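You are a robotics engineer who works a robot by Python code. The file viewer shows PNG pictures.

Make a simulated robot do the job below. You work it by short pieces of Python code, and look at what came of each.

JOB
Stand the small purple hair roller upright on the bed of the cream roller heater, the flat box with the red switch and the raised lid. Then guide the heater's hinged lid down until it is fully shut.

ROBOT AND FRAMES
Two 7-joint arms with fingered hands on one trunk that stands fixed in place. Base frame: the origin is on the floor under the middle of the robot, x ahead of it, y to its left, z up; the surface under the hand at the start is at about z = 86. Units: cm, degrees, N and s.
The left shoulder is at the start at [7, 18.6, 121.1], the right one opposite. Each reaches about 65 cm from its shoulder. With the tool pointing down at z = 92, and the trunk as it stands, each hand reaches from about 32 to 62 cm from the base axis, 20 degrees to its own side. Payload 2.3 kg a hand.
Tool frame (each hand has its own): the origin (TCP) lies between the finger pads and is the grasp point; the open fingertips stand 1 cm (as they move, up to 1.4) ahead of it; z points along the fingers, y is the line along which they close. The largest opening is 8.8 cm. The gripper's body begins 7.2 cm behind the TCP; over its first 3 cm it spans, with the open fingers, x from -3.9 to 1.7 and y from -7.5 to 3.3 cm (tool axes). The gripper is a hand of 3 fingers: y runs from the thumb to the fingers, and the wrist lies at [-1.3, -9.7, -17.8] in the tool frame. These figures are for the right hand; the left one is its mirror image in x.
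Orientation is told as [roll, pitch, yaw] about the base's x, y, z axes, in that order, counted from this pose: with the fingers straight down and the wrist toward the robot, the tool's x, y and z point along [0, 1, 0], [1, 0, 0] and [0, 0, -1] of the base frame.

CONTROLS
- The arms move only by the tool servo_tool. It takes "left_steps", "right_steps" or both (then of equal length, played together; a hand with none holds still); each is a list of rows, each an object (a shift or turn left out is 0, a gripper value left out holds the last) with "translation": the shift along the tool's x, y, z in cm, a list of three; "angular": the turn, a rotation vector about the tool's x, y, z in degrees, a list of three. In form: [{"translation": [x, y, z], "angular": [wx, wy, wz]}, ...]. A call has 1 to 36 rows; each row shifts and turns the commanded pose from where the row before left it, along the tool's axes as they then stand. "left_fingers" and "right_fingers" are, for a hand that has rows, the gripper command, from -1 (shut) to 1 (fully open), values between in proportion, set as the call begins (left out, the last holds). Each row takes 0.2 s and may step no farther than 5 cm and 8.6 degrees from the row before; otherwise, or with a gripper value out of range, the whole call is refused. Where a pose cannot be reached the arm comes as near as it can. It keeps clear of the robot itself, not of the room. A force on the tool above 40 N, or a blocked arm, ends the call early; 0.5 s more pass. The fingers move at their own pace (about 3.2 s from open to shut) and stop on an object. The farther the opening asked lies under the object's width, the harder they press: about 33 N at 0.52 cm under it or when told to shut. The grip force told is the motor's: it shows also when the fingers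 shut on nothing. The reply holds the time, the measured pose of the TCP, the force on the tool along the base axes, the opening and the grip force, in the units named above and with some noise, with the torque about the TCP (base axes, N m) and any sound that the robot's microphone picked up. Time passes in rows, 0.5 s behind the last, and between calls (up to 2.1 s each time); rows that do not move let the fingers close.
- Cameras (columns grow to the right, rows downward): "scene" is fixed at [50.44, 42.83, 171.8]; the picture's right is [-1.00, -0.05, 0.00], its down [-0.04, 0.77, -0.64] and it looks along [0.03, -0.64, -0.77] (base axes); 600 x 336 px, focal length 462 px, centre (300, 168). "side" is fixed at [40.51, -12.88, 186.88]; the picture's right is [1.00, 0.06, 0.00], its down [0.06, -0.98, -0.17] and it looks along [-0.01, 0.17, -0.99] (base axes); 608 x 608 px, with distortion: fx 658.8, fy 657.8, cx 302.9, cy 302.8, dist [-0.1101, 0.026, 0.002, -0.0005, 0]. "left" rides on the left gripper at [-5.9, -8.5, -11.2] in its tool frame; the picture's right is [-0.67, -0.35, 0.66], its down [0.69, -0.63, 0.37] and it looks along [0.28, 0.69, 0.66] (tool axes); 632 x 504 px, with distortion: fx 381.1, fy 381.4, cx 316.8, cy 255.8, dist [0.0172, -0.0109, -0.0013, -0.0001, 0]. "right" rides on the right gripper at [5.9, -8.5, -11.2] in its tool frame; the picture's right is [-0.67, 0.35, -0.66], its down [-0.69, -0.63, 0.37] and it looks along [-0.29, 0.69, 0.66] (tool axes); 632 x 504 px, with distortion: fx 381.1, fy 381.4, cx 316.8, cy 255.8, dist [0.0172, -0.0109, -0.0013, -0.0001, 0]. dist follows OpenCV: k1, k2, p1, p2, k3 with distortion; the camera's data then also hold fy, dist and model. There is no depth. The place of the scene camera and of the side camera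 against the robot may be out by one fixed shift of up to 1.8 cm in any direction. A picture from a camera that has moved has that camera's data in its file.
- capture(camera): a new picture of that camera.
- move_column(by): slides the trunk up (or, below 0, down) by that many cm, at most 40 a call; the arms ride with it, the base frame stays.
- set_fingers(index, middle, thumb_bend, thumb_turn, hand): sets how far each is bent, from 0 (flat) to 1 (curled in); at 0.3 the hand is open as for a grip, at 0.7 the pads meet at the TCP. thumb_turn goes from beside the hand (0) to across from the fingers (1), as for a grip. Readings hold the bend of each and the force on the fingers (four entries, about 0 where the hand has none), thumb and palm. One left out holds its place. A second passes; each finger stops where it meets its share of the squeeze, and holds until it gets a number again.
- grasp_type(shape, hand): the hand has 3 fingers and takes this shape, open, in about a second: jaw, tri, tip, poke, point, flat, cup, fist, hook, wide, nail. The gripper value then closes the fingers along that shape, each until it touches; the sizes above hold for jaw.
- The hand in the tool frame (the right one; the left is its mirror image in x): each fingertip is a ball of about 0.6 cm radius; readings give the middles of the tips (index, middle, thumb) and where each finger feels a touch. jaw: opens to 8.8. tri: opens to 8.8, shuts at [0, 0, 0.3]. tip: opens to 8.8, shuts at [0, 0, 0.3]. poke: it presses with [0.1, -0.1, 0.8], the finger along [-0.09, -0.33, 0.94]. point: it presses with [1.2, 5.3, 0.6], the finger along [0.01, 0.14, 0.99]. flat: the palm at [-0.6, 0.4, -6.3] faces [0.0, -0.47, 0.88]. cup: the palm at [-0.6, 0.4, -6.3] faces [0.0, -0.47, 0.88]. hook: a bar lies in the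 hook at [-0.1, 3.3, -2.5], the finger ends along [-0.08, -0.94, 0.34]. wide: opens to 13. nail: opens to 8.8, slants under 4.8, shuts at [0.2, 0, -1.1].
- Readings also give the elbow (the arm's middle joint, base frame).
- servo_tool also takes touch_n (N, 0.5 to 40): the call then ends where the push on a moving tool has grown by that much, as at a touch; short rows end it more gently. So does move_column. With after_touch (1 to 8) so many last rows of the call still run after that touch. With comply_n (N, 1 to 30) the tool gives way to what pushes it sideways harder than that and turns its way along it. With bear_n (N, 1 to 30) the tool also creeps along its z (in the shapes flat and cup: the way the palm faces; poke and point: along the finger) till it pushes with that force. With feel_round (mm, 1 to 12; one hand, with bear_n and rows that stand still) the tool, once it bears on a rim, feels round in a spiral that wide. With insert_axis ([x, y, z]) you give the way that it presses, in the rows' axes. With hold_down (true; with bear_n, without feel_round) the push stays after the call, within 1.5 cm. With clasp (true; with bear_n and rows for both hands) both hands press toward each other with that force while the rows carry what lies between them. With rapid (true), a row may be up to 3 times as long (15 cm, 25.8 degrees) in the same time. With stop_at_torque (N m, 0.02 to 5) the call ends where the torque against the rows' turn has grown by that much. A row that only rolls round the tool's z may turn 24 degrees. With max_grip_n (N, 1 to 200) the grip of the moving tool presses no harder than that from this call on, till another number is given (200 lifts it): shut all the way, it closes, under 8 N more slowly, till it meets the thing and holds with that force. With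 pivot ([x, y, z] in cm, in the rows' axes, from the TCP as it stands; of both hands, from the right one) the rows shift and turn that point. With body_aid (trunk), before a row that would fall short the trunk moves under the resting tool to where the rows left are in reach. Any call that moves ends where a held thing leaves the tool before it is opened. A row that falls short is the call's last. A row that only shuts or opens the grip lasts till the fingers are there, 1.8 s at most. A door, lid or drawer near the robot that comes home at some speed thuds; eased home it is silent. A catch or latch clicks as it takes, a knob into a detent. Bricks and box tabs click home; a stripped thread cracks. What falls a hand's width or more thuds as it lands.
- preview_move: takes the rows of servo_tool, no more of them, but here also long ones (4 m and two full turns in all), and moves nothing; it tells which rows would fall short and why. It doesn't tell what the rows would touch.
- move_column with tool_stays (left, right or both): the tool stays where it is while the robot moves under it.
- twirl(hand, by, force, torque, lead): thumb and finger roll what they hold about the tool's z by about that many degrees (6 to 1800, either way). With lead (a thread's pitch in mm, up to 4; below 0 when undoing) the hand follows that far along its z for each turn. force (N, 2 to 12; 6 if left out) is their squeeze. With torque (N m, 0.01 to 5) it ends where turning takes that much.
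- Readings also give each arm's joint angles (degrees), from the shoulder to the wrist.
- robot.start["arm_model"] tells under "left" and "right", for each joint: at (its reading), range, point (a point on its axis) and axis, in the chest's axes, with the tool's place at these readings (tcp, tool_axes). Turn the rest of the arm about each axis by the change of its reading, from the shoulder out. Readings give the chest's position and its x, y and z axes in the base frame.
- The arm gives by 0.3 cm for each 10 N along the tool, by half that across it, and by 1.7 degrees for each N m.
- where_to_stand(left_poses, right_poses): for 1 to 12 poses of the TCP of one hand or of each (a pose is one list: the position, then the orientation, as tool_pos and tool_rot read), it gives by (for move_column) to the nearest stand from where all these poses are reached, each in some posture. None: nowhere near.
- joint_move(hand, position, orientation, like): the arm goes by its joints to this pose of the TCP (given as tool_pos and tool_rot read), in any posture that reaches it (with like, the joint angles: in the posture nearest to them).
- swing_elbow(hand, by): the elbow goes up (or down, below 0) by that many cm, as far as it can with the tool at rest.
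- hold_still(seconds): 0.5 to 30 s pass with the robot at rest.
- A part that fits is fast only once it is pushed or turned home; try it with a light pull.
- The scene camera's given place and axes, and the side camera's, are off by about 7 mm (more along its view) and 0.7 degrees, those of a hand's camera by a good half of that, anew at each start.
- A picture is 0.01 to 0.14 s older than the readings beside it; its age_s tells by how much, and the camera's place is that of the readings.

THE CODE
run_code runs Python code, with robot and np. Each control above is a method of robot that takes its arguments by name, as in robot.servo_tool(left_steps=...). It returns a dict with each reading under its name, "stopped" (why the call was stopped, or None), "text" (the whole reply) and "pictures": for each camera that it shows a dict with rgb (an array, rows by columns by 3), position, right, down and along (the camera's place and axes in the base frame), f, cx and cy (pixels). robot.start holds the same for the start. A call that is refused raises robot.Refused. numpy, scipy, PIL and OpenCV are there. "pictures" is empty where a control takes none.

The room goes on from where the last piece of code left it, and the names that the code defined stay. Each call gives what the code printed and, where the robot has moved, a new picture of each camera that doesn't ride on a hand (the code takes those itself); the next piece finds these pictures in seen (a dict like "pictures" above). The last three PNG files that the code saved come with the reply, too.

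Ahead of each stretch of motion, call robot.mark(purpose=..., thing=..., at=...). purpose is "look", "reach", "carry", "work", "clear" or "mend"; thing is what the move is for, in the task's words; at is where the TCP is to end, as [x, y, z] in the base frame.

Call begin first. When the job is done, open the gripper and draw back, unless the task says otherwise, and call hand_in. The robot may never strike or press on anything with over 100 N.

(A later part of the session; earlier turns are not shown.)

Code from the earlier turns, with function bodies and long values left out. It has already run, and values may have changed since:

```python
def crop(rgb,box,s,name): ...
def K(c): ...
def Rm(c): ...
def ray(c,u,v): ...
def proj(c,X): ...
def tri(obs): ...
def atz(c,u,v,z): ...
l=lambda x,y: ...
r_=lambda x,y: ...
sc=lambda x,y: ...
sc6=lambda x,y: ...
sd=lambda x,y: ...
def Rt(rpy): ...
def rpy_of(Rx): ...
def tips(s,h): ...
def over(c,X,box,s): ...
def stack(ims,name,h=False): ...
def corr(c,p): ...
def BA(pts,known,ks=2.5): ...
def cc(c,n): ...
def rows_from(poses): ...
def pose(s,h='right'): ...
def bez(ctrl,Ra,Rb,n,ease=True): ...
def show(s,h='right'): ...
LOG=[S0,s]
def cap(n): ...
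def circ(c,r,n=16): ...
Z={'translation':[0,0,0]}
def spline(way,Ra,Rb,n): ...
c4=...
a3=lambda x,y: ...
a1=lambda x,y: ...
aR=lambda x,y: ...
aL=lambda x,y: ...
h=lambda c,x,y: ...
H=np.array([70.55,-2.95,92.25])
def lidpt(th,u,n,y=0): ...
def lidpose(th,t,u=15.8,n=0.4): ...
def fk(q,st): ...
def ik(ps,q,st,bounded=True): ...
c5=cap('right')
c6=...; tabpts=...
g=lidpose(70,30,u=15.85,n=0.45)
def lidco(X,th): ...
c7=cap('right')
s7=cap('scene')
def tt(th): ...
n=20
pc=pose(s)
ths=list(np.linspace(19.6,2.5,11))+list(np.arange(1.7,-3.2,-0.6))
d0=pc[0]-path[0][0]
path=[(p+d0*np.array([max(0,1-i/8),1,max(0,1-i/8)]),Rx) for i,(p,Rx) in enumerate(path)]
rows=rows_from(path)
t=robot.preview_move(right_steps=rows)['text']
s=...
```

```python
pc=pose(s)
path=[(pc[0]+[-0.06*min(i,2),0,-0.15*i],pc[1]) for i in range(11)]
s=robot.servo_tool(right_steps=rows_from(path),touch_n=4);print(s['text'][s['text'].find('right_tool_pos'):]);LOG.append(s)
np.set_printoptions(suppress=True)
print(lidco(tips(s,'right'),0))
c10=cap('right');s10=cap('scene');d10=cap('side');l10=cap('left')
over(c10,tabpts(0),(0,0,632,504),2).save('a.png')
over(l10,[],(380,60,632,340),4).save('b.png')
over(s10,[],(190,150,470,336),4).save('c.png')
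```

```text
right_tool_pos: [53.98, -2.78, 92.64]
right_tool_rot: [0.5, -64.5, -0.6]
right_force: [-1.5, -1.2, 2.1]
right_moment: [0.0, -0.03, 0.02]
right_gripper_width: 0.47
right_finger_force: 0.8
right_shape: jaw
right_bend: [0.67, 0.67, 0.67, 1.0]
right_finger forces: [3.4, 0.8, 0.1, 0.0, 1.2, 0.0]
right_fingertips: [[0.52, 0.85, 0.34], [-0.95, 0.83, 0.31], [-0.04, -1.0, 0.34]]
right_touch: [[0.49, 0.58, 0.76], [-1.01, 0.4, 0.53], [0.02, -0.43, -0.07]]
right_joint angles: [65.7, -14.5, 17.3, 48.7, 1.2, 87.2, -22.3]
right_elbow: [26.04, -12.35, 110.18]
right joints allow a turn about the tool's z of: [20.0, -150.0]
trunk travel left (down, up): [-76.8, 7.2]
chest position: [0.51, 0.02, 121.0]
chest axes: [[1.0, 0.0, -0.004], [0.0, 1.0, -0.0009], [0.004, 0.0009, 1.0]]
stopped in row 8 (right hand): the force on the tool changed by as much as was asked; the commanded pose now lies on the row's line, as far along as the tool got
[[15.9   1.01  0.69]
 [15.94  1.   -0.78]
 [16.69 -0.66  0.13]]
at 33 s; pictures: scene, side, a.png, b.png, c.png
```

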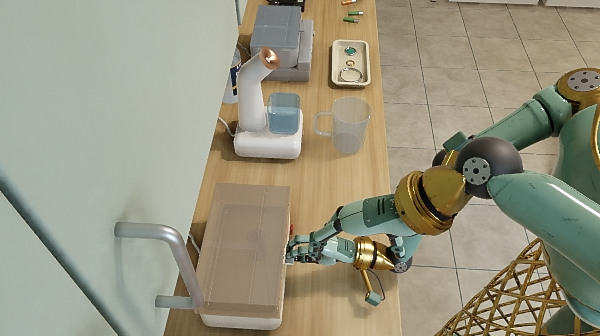

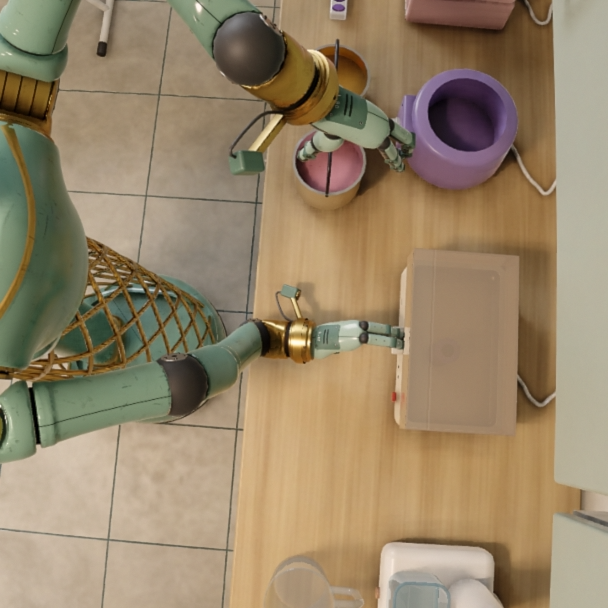

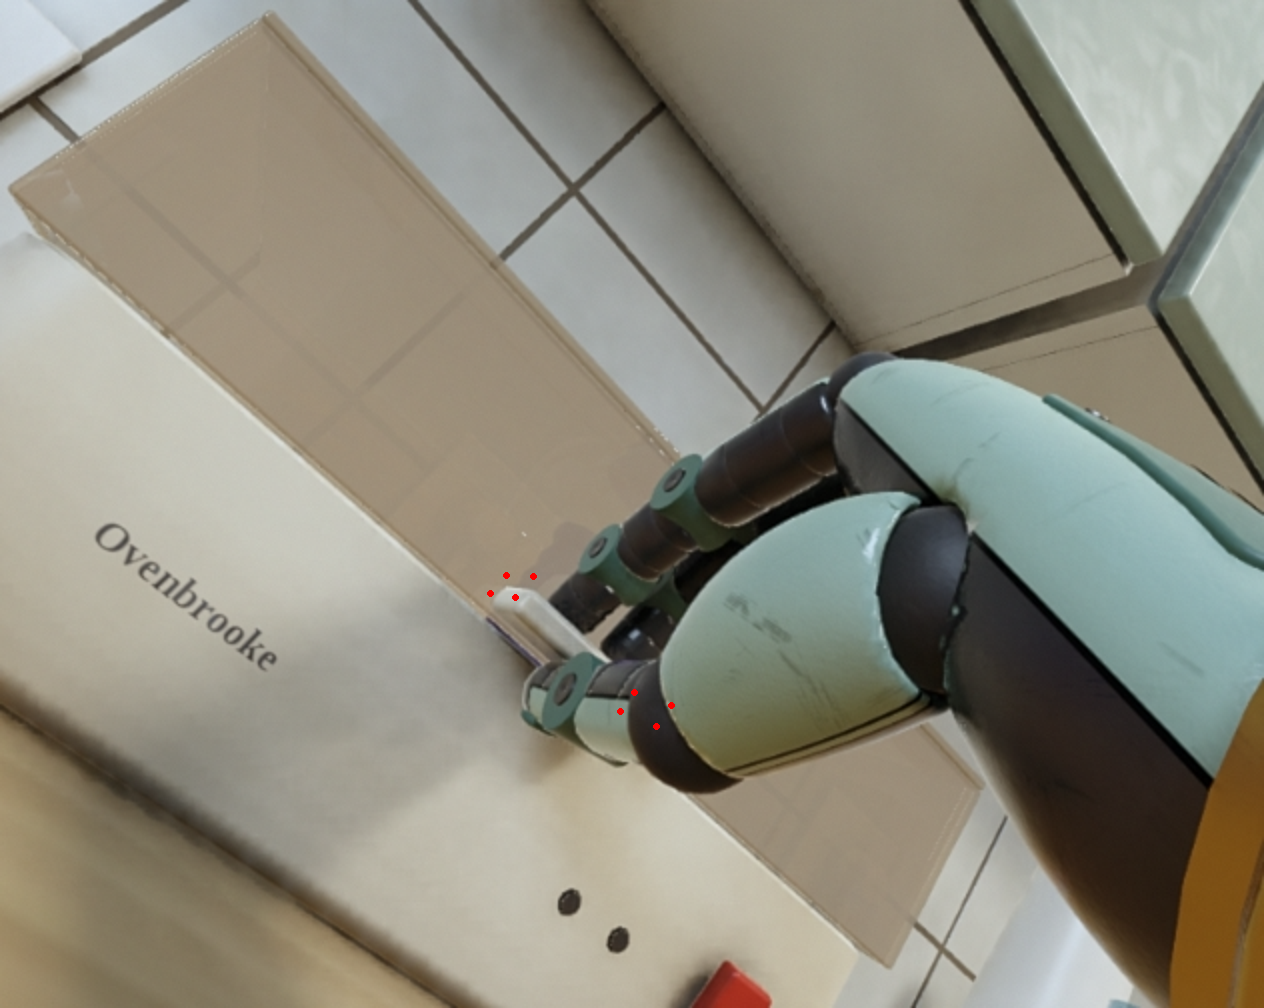

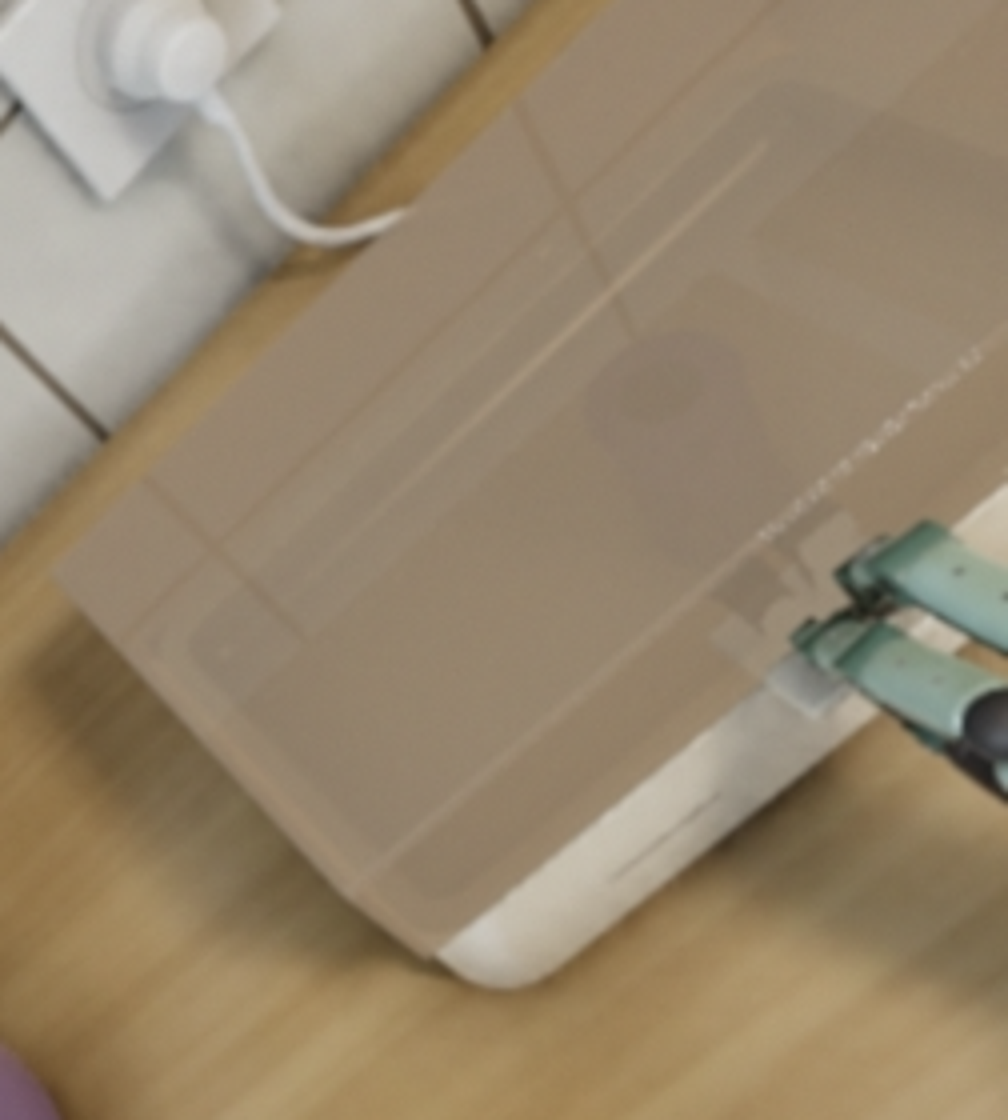

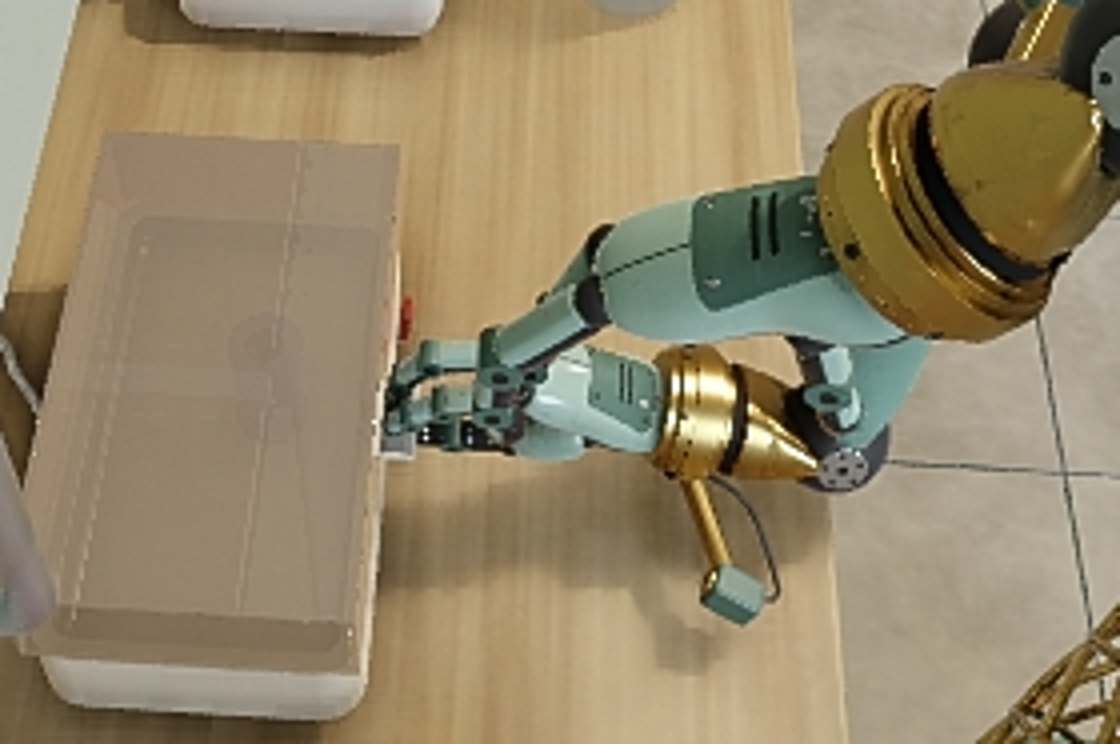

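```python
l_=lambda x,y:(l10,380+x/4,60+y/4)
s_=lambda x,y:(s10,190+x/4,150+y/4)
Q={'front low +y':[h(c10,9,187),l_(432,960),s_(358,670)],
'front top +y':[h(c10,269,11),l_(350,892),s_(364,620)],
'rear top +y':[l_(50,574),s_(20,604),(d10,519,255.5)],
'front top -y':[h(c10,986,784),s_(400,145)],
'rear top -y':[s_(106,132),(d10,515,433.5)]}
for k,o in Q.items(): print(k,*tri(o))
over(c10,[],(0,70,290,350),4).save('a.png')
over(d10,[],(380,235,540,445),5).save('b.png')
```

```text
front low +y [55.41  9.32 92.04] [[-1.4, -1.0], [-0.0, -1.7], [0.6, 0.6]]
front top +y [55.25  9.3  97.49] [[0.3, -3.0], [1.5, 0.3], [-0.9, 0.1]]
rear top +y [69.83  9.5  97.93] [[0.3, -0.5], [-2.3, -0.4], [-3.0, -0.5]]
front top -y [ 55.41 -15.43  97.74] [[4.0, 0.8], [-0.8, 0.6]]
rear top -y [ 69.95 -15.13  98.3 ] [[0.1, 0.0], [0.2, 0.0]]
at 33 s; pictures: a.png, b.png
```

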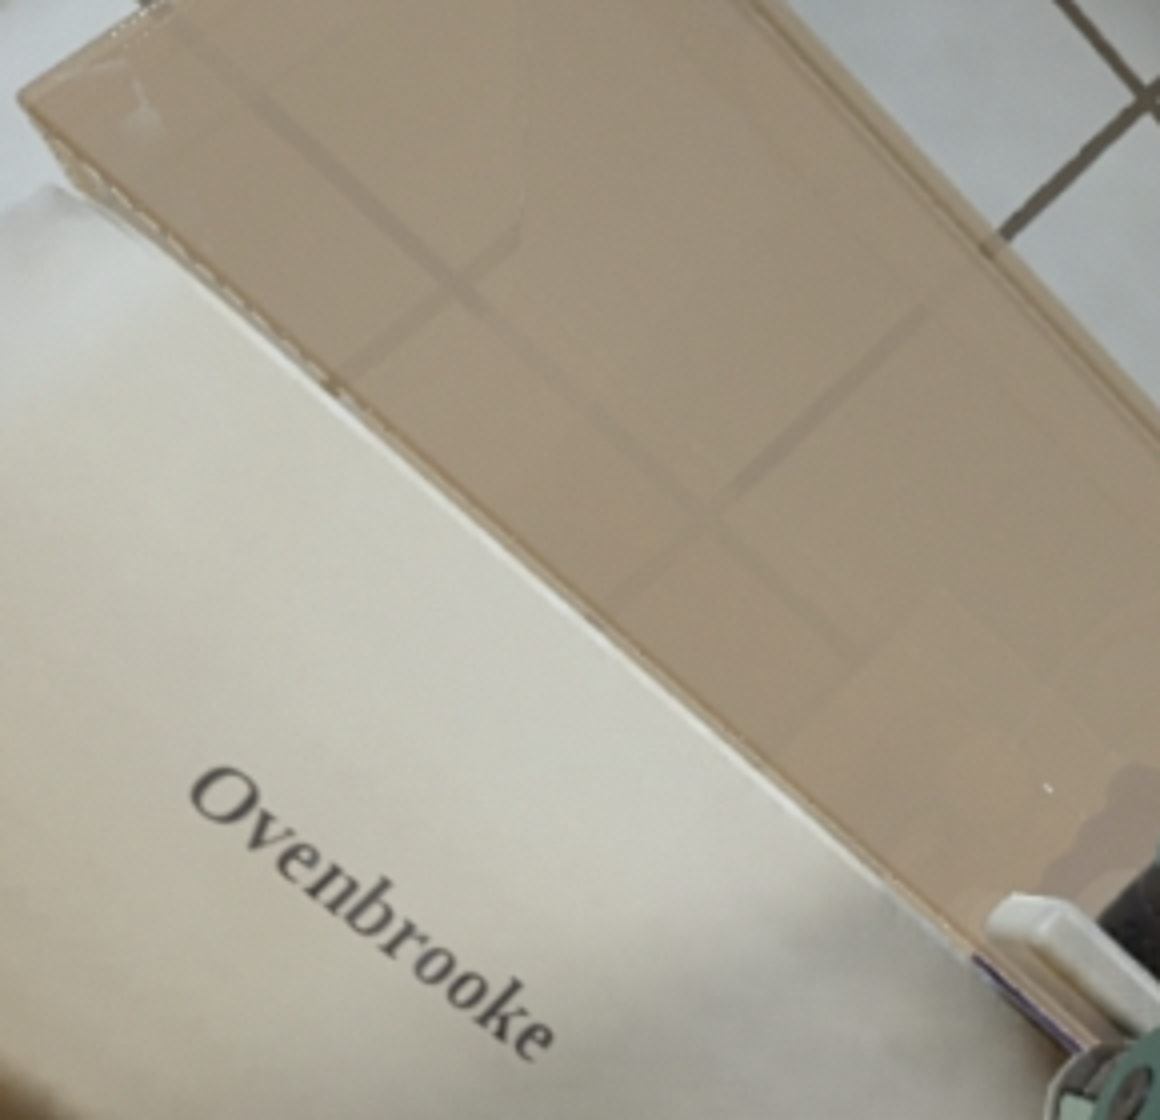

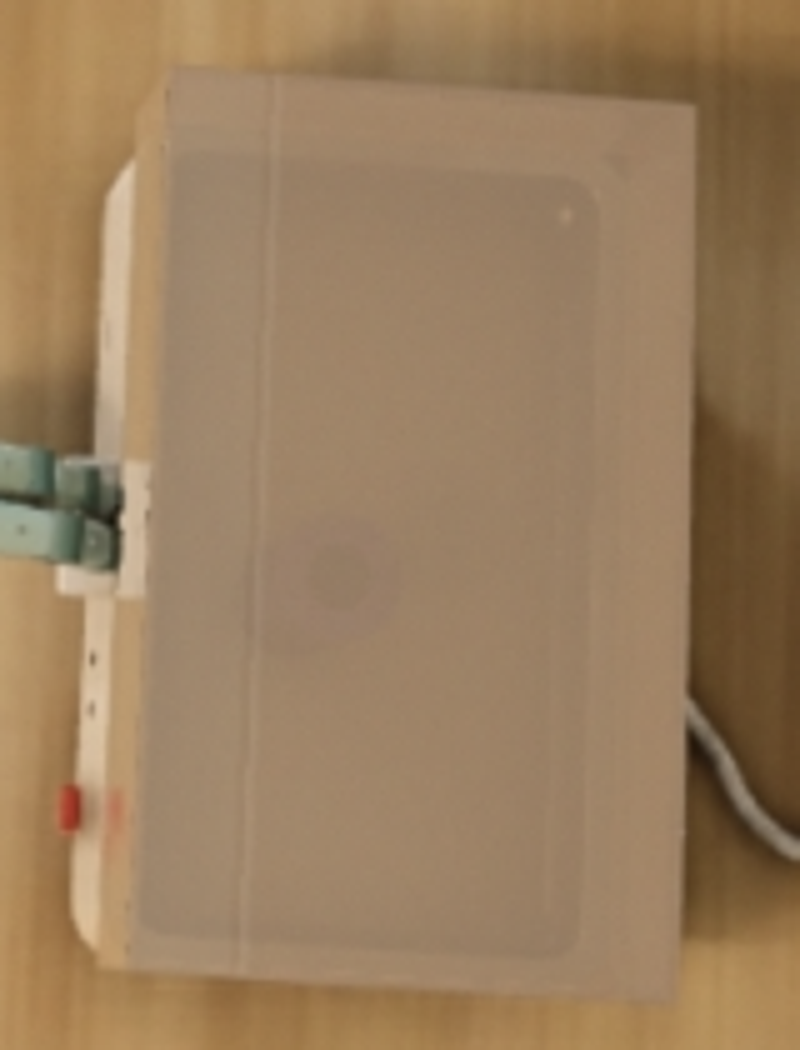

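```python
pc=pose(s)
E=np.array([43.5,-6,101.0])
path=bez([pc[0],pc[0]+[-5,0,0],pc[0]+[-9,-0.5,1.5],E],pc[1],Rt([0,-50,0]),13)
rows=rows_from(path);t=robot.preview_move(right_steps=rows)['text'];print(t)
if 'every row' in t:
    robot.mark(purpose='clear',thing="heater's hinged lid",at=E.tolist())
    s=robot.servo_tool(right_steps=rows,right_fingers=1);print(s['text'][s['text'].find('right_tool_pos'):]);LOG.append(s)
    c11=cap('right');s11=cap('scene');d11=cap('side');l11=cap('left')
    over(c11,[],(0,0,632,504),2).save('a.png')
    over(l11,[],(380,60,632,340),4).save('b.png')
    over(s11,[],(190,150,470,336),4).save('c.png')
print([[ln for ln in x['text'].split('\n') if any(w in ln for w in ('sound','thud','click','heard'))] for x in LOG])
```

```text
every row is in reach
right fingertips at the last pose, as now bent (base frame): [[44.3, -5.5, 101.3], [44.3, -7.1, 101.5], [43.1, -6.1, 100.0]]
right_tool_pos: [43.6, -6.15, 101.06]
right_tool_rot: [0.1, -49.9, -0.1]
right_force: [-0.7, 0.0, -0.4]
right_moment: [0.01, 0.0, 0.01]
right_gripper_width: 8.18
right_finger_force: 0.0
right_shape: jaw
right_bend: [0.32, 0.3, 0.34, 0.97]
right_finger forces: [0.0, 0.1, 0.1, 0.0, 0.0, 0.1]
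right_fingertips: [[0.44, 4.73, 0.25], [-1.05, 4.9, 0.35], [-0.01, -5.01, 0.08]]
right_joint angles: [101.4, -3.8, 28.7, 122.6, 10.8, 111.4, -23.2]
right_elbow: [29.67, -15.99, 123.5]
right joints allow a turn about the tool's z of: [310.0, -70.0]
trunk travel left (down, up): [-76.8, 7.2]
chest position: [0.63, 0.17, 121.01]
chest axes: [[1.0, 0.0, -0.0047], [0.0, 1.0, -0.0008], [0.0047, 0.0008, 1.0]]
[[], [], [], [], [], [], [], [], [], [], [], [], [], []]
at 36 s; pictures: scene, side, a.png, b.png, c.png
```

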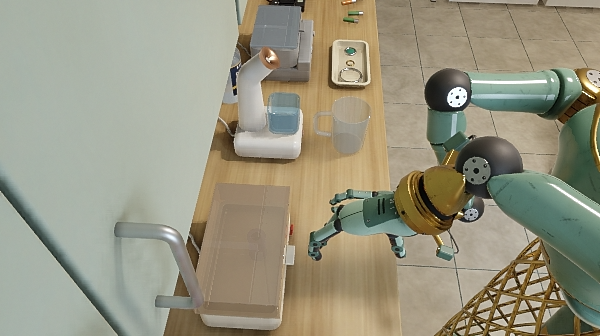

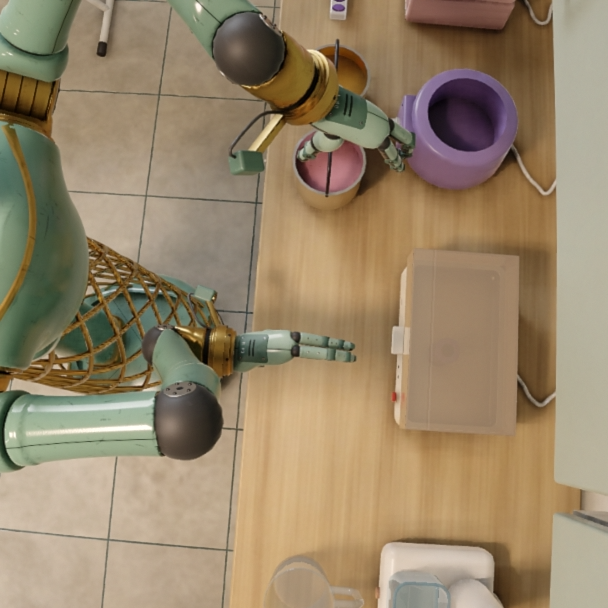

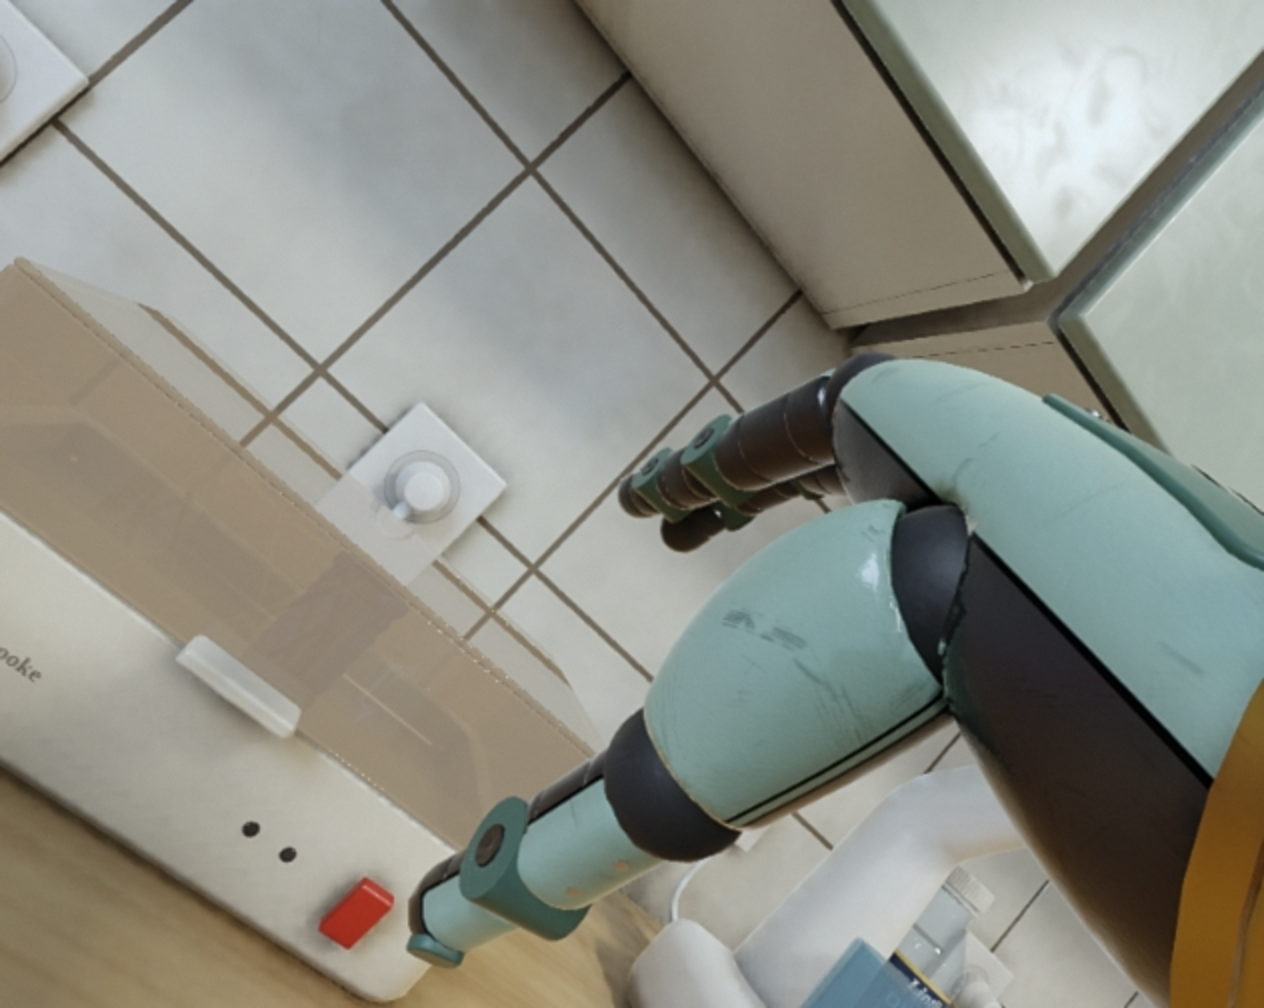

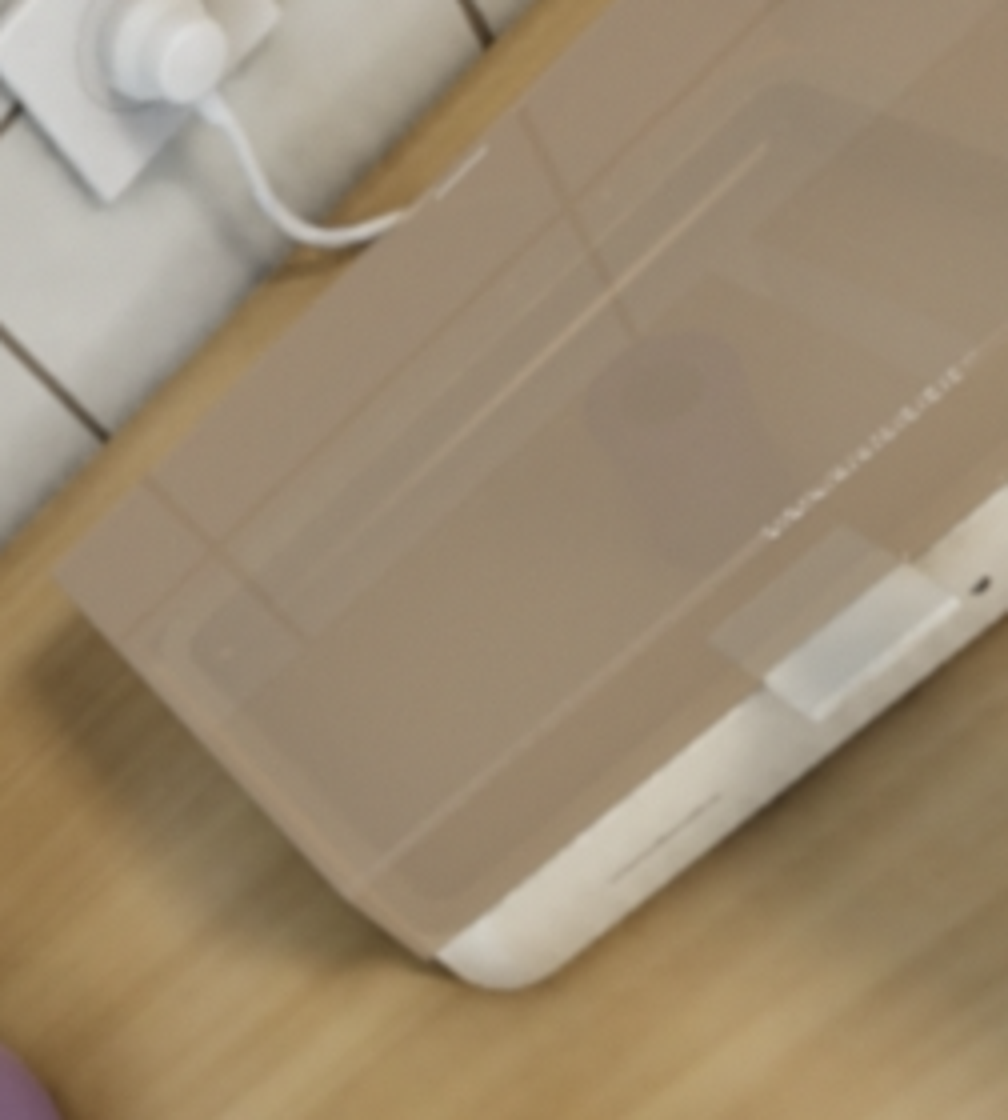

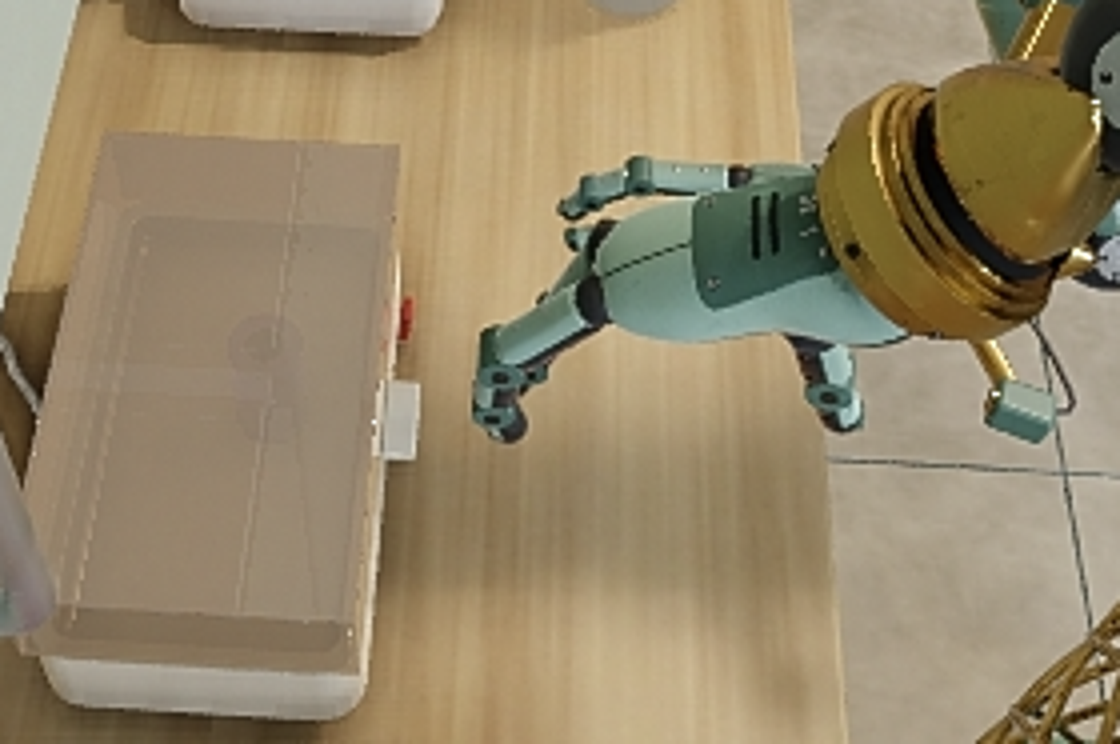

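Request:
hand_in()

```text
Handed in.
```

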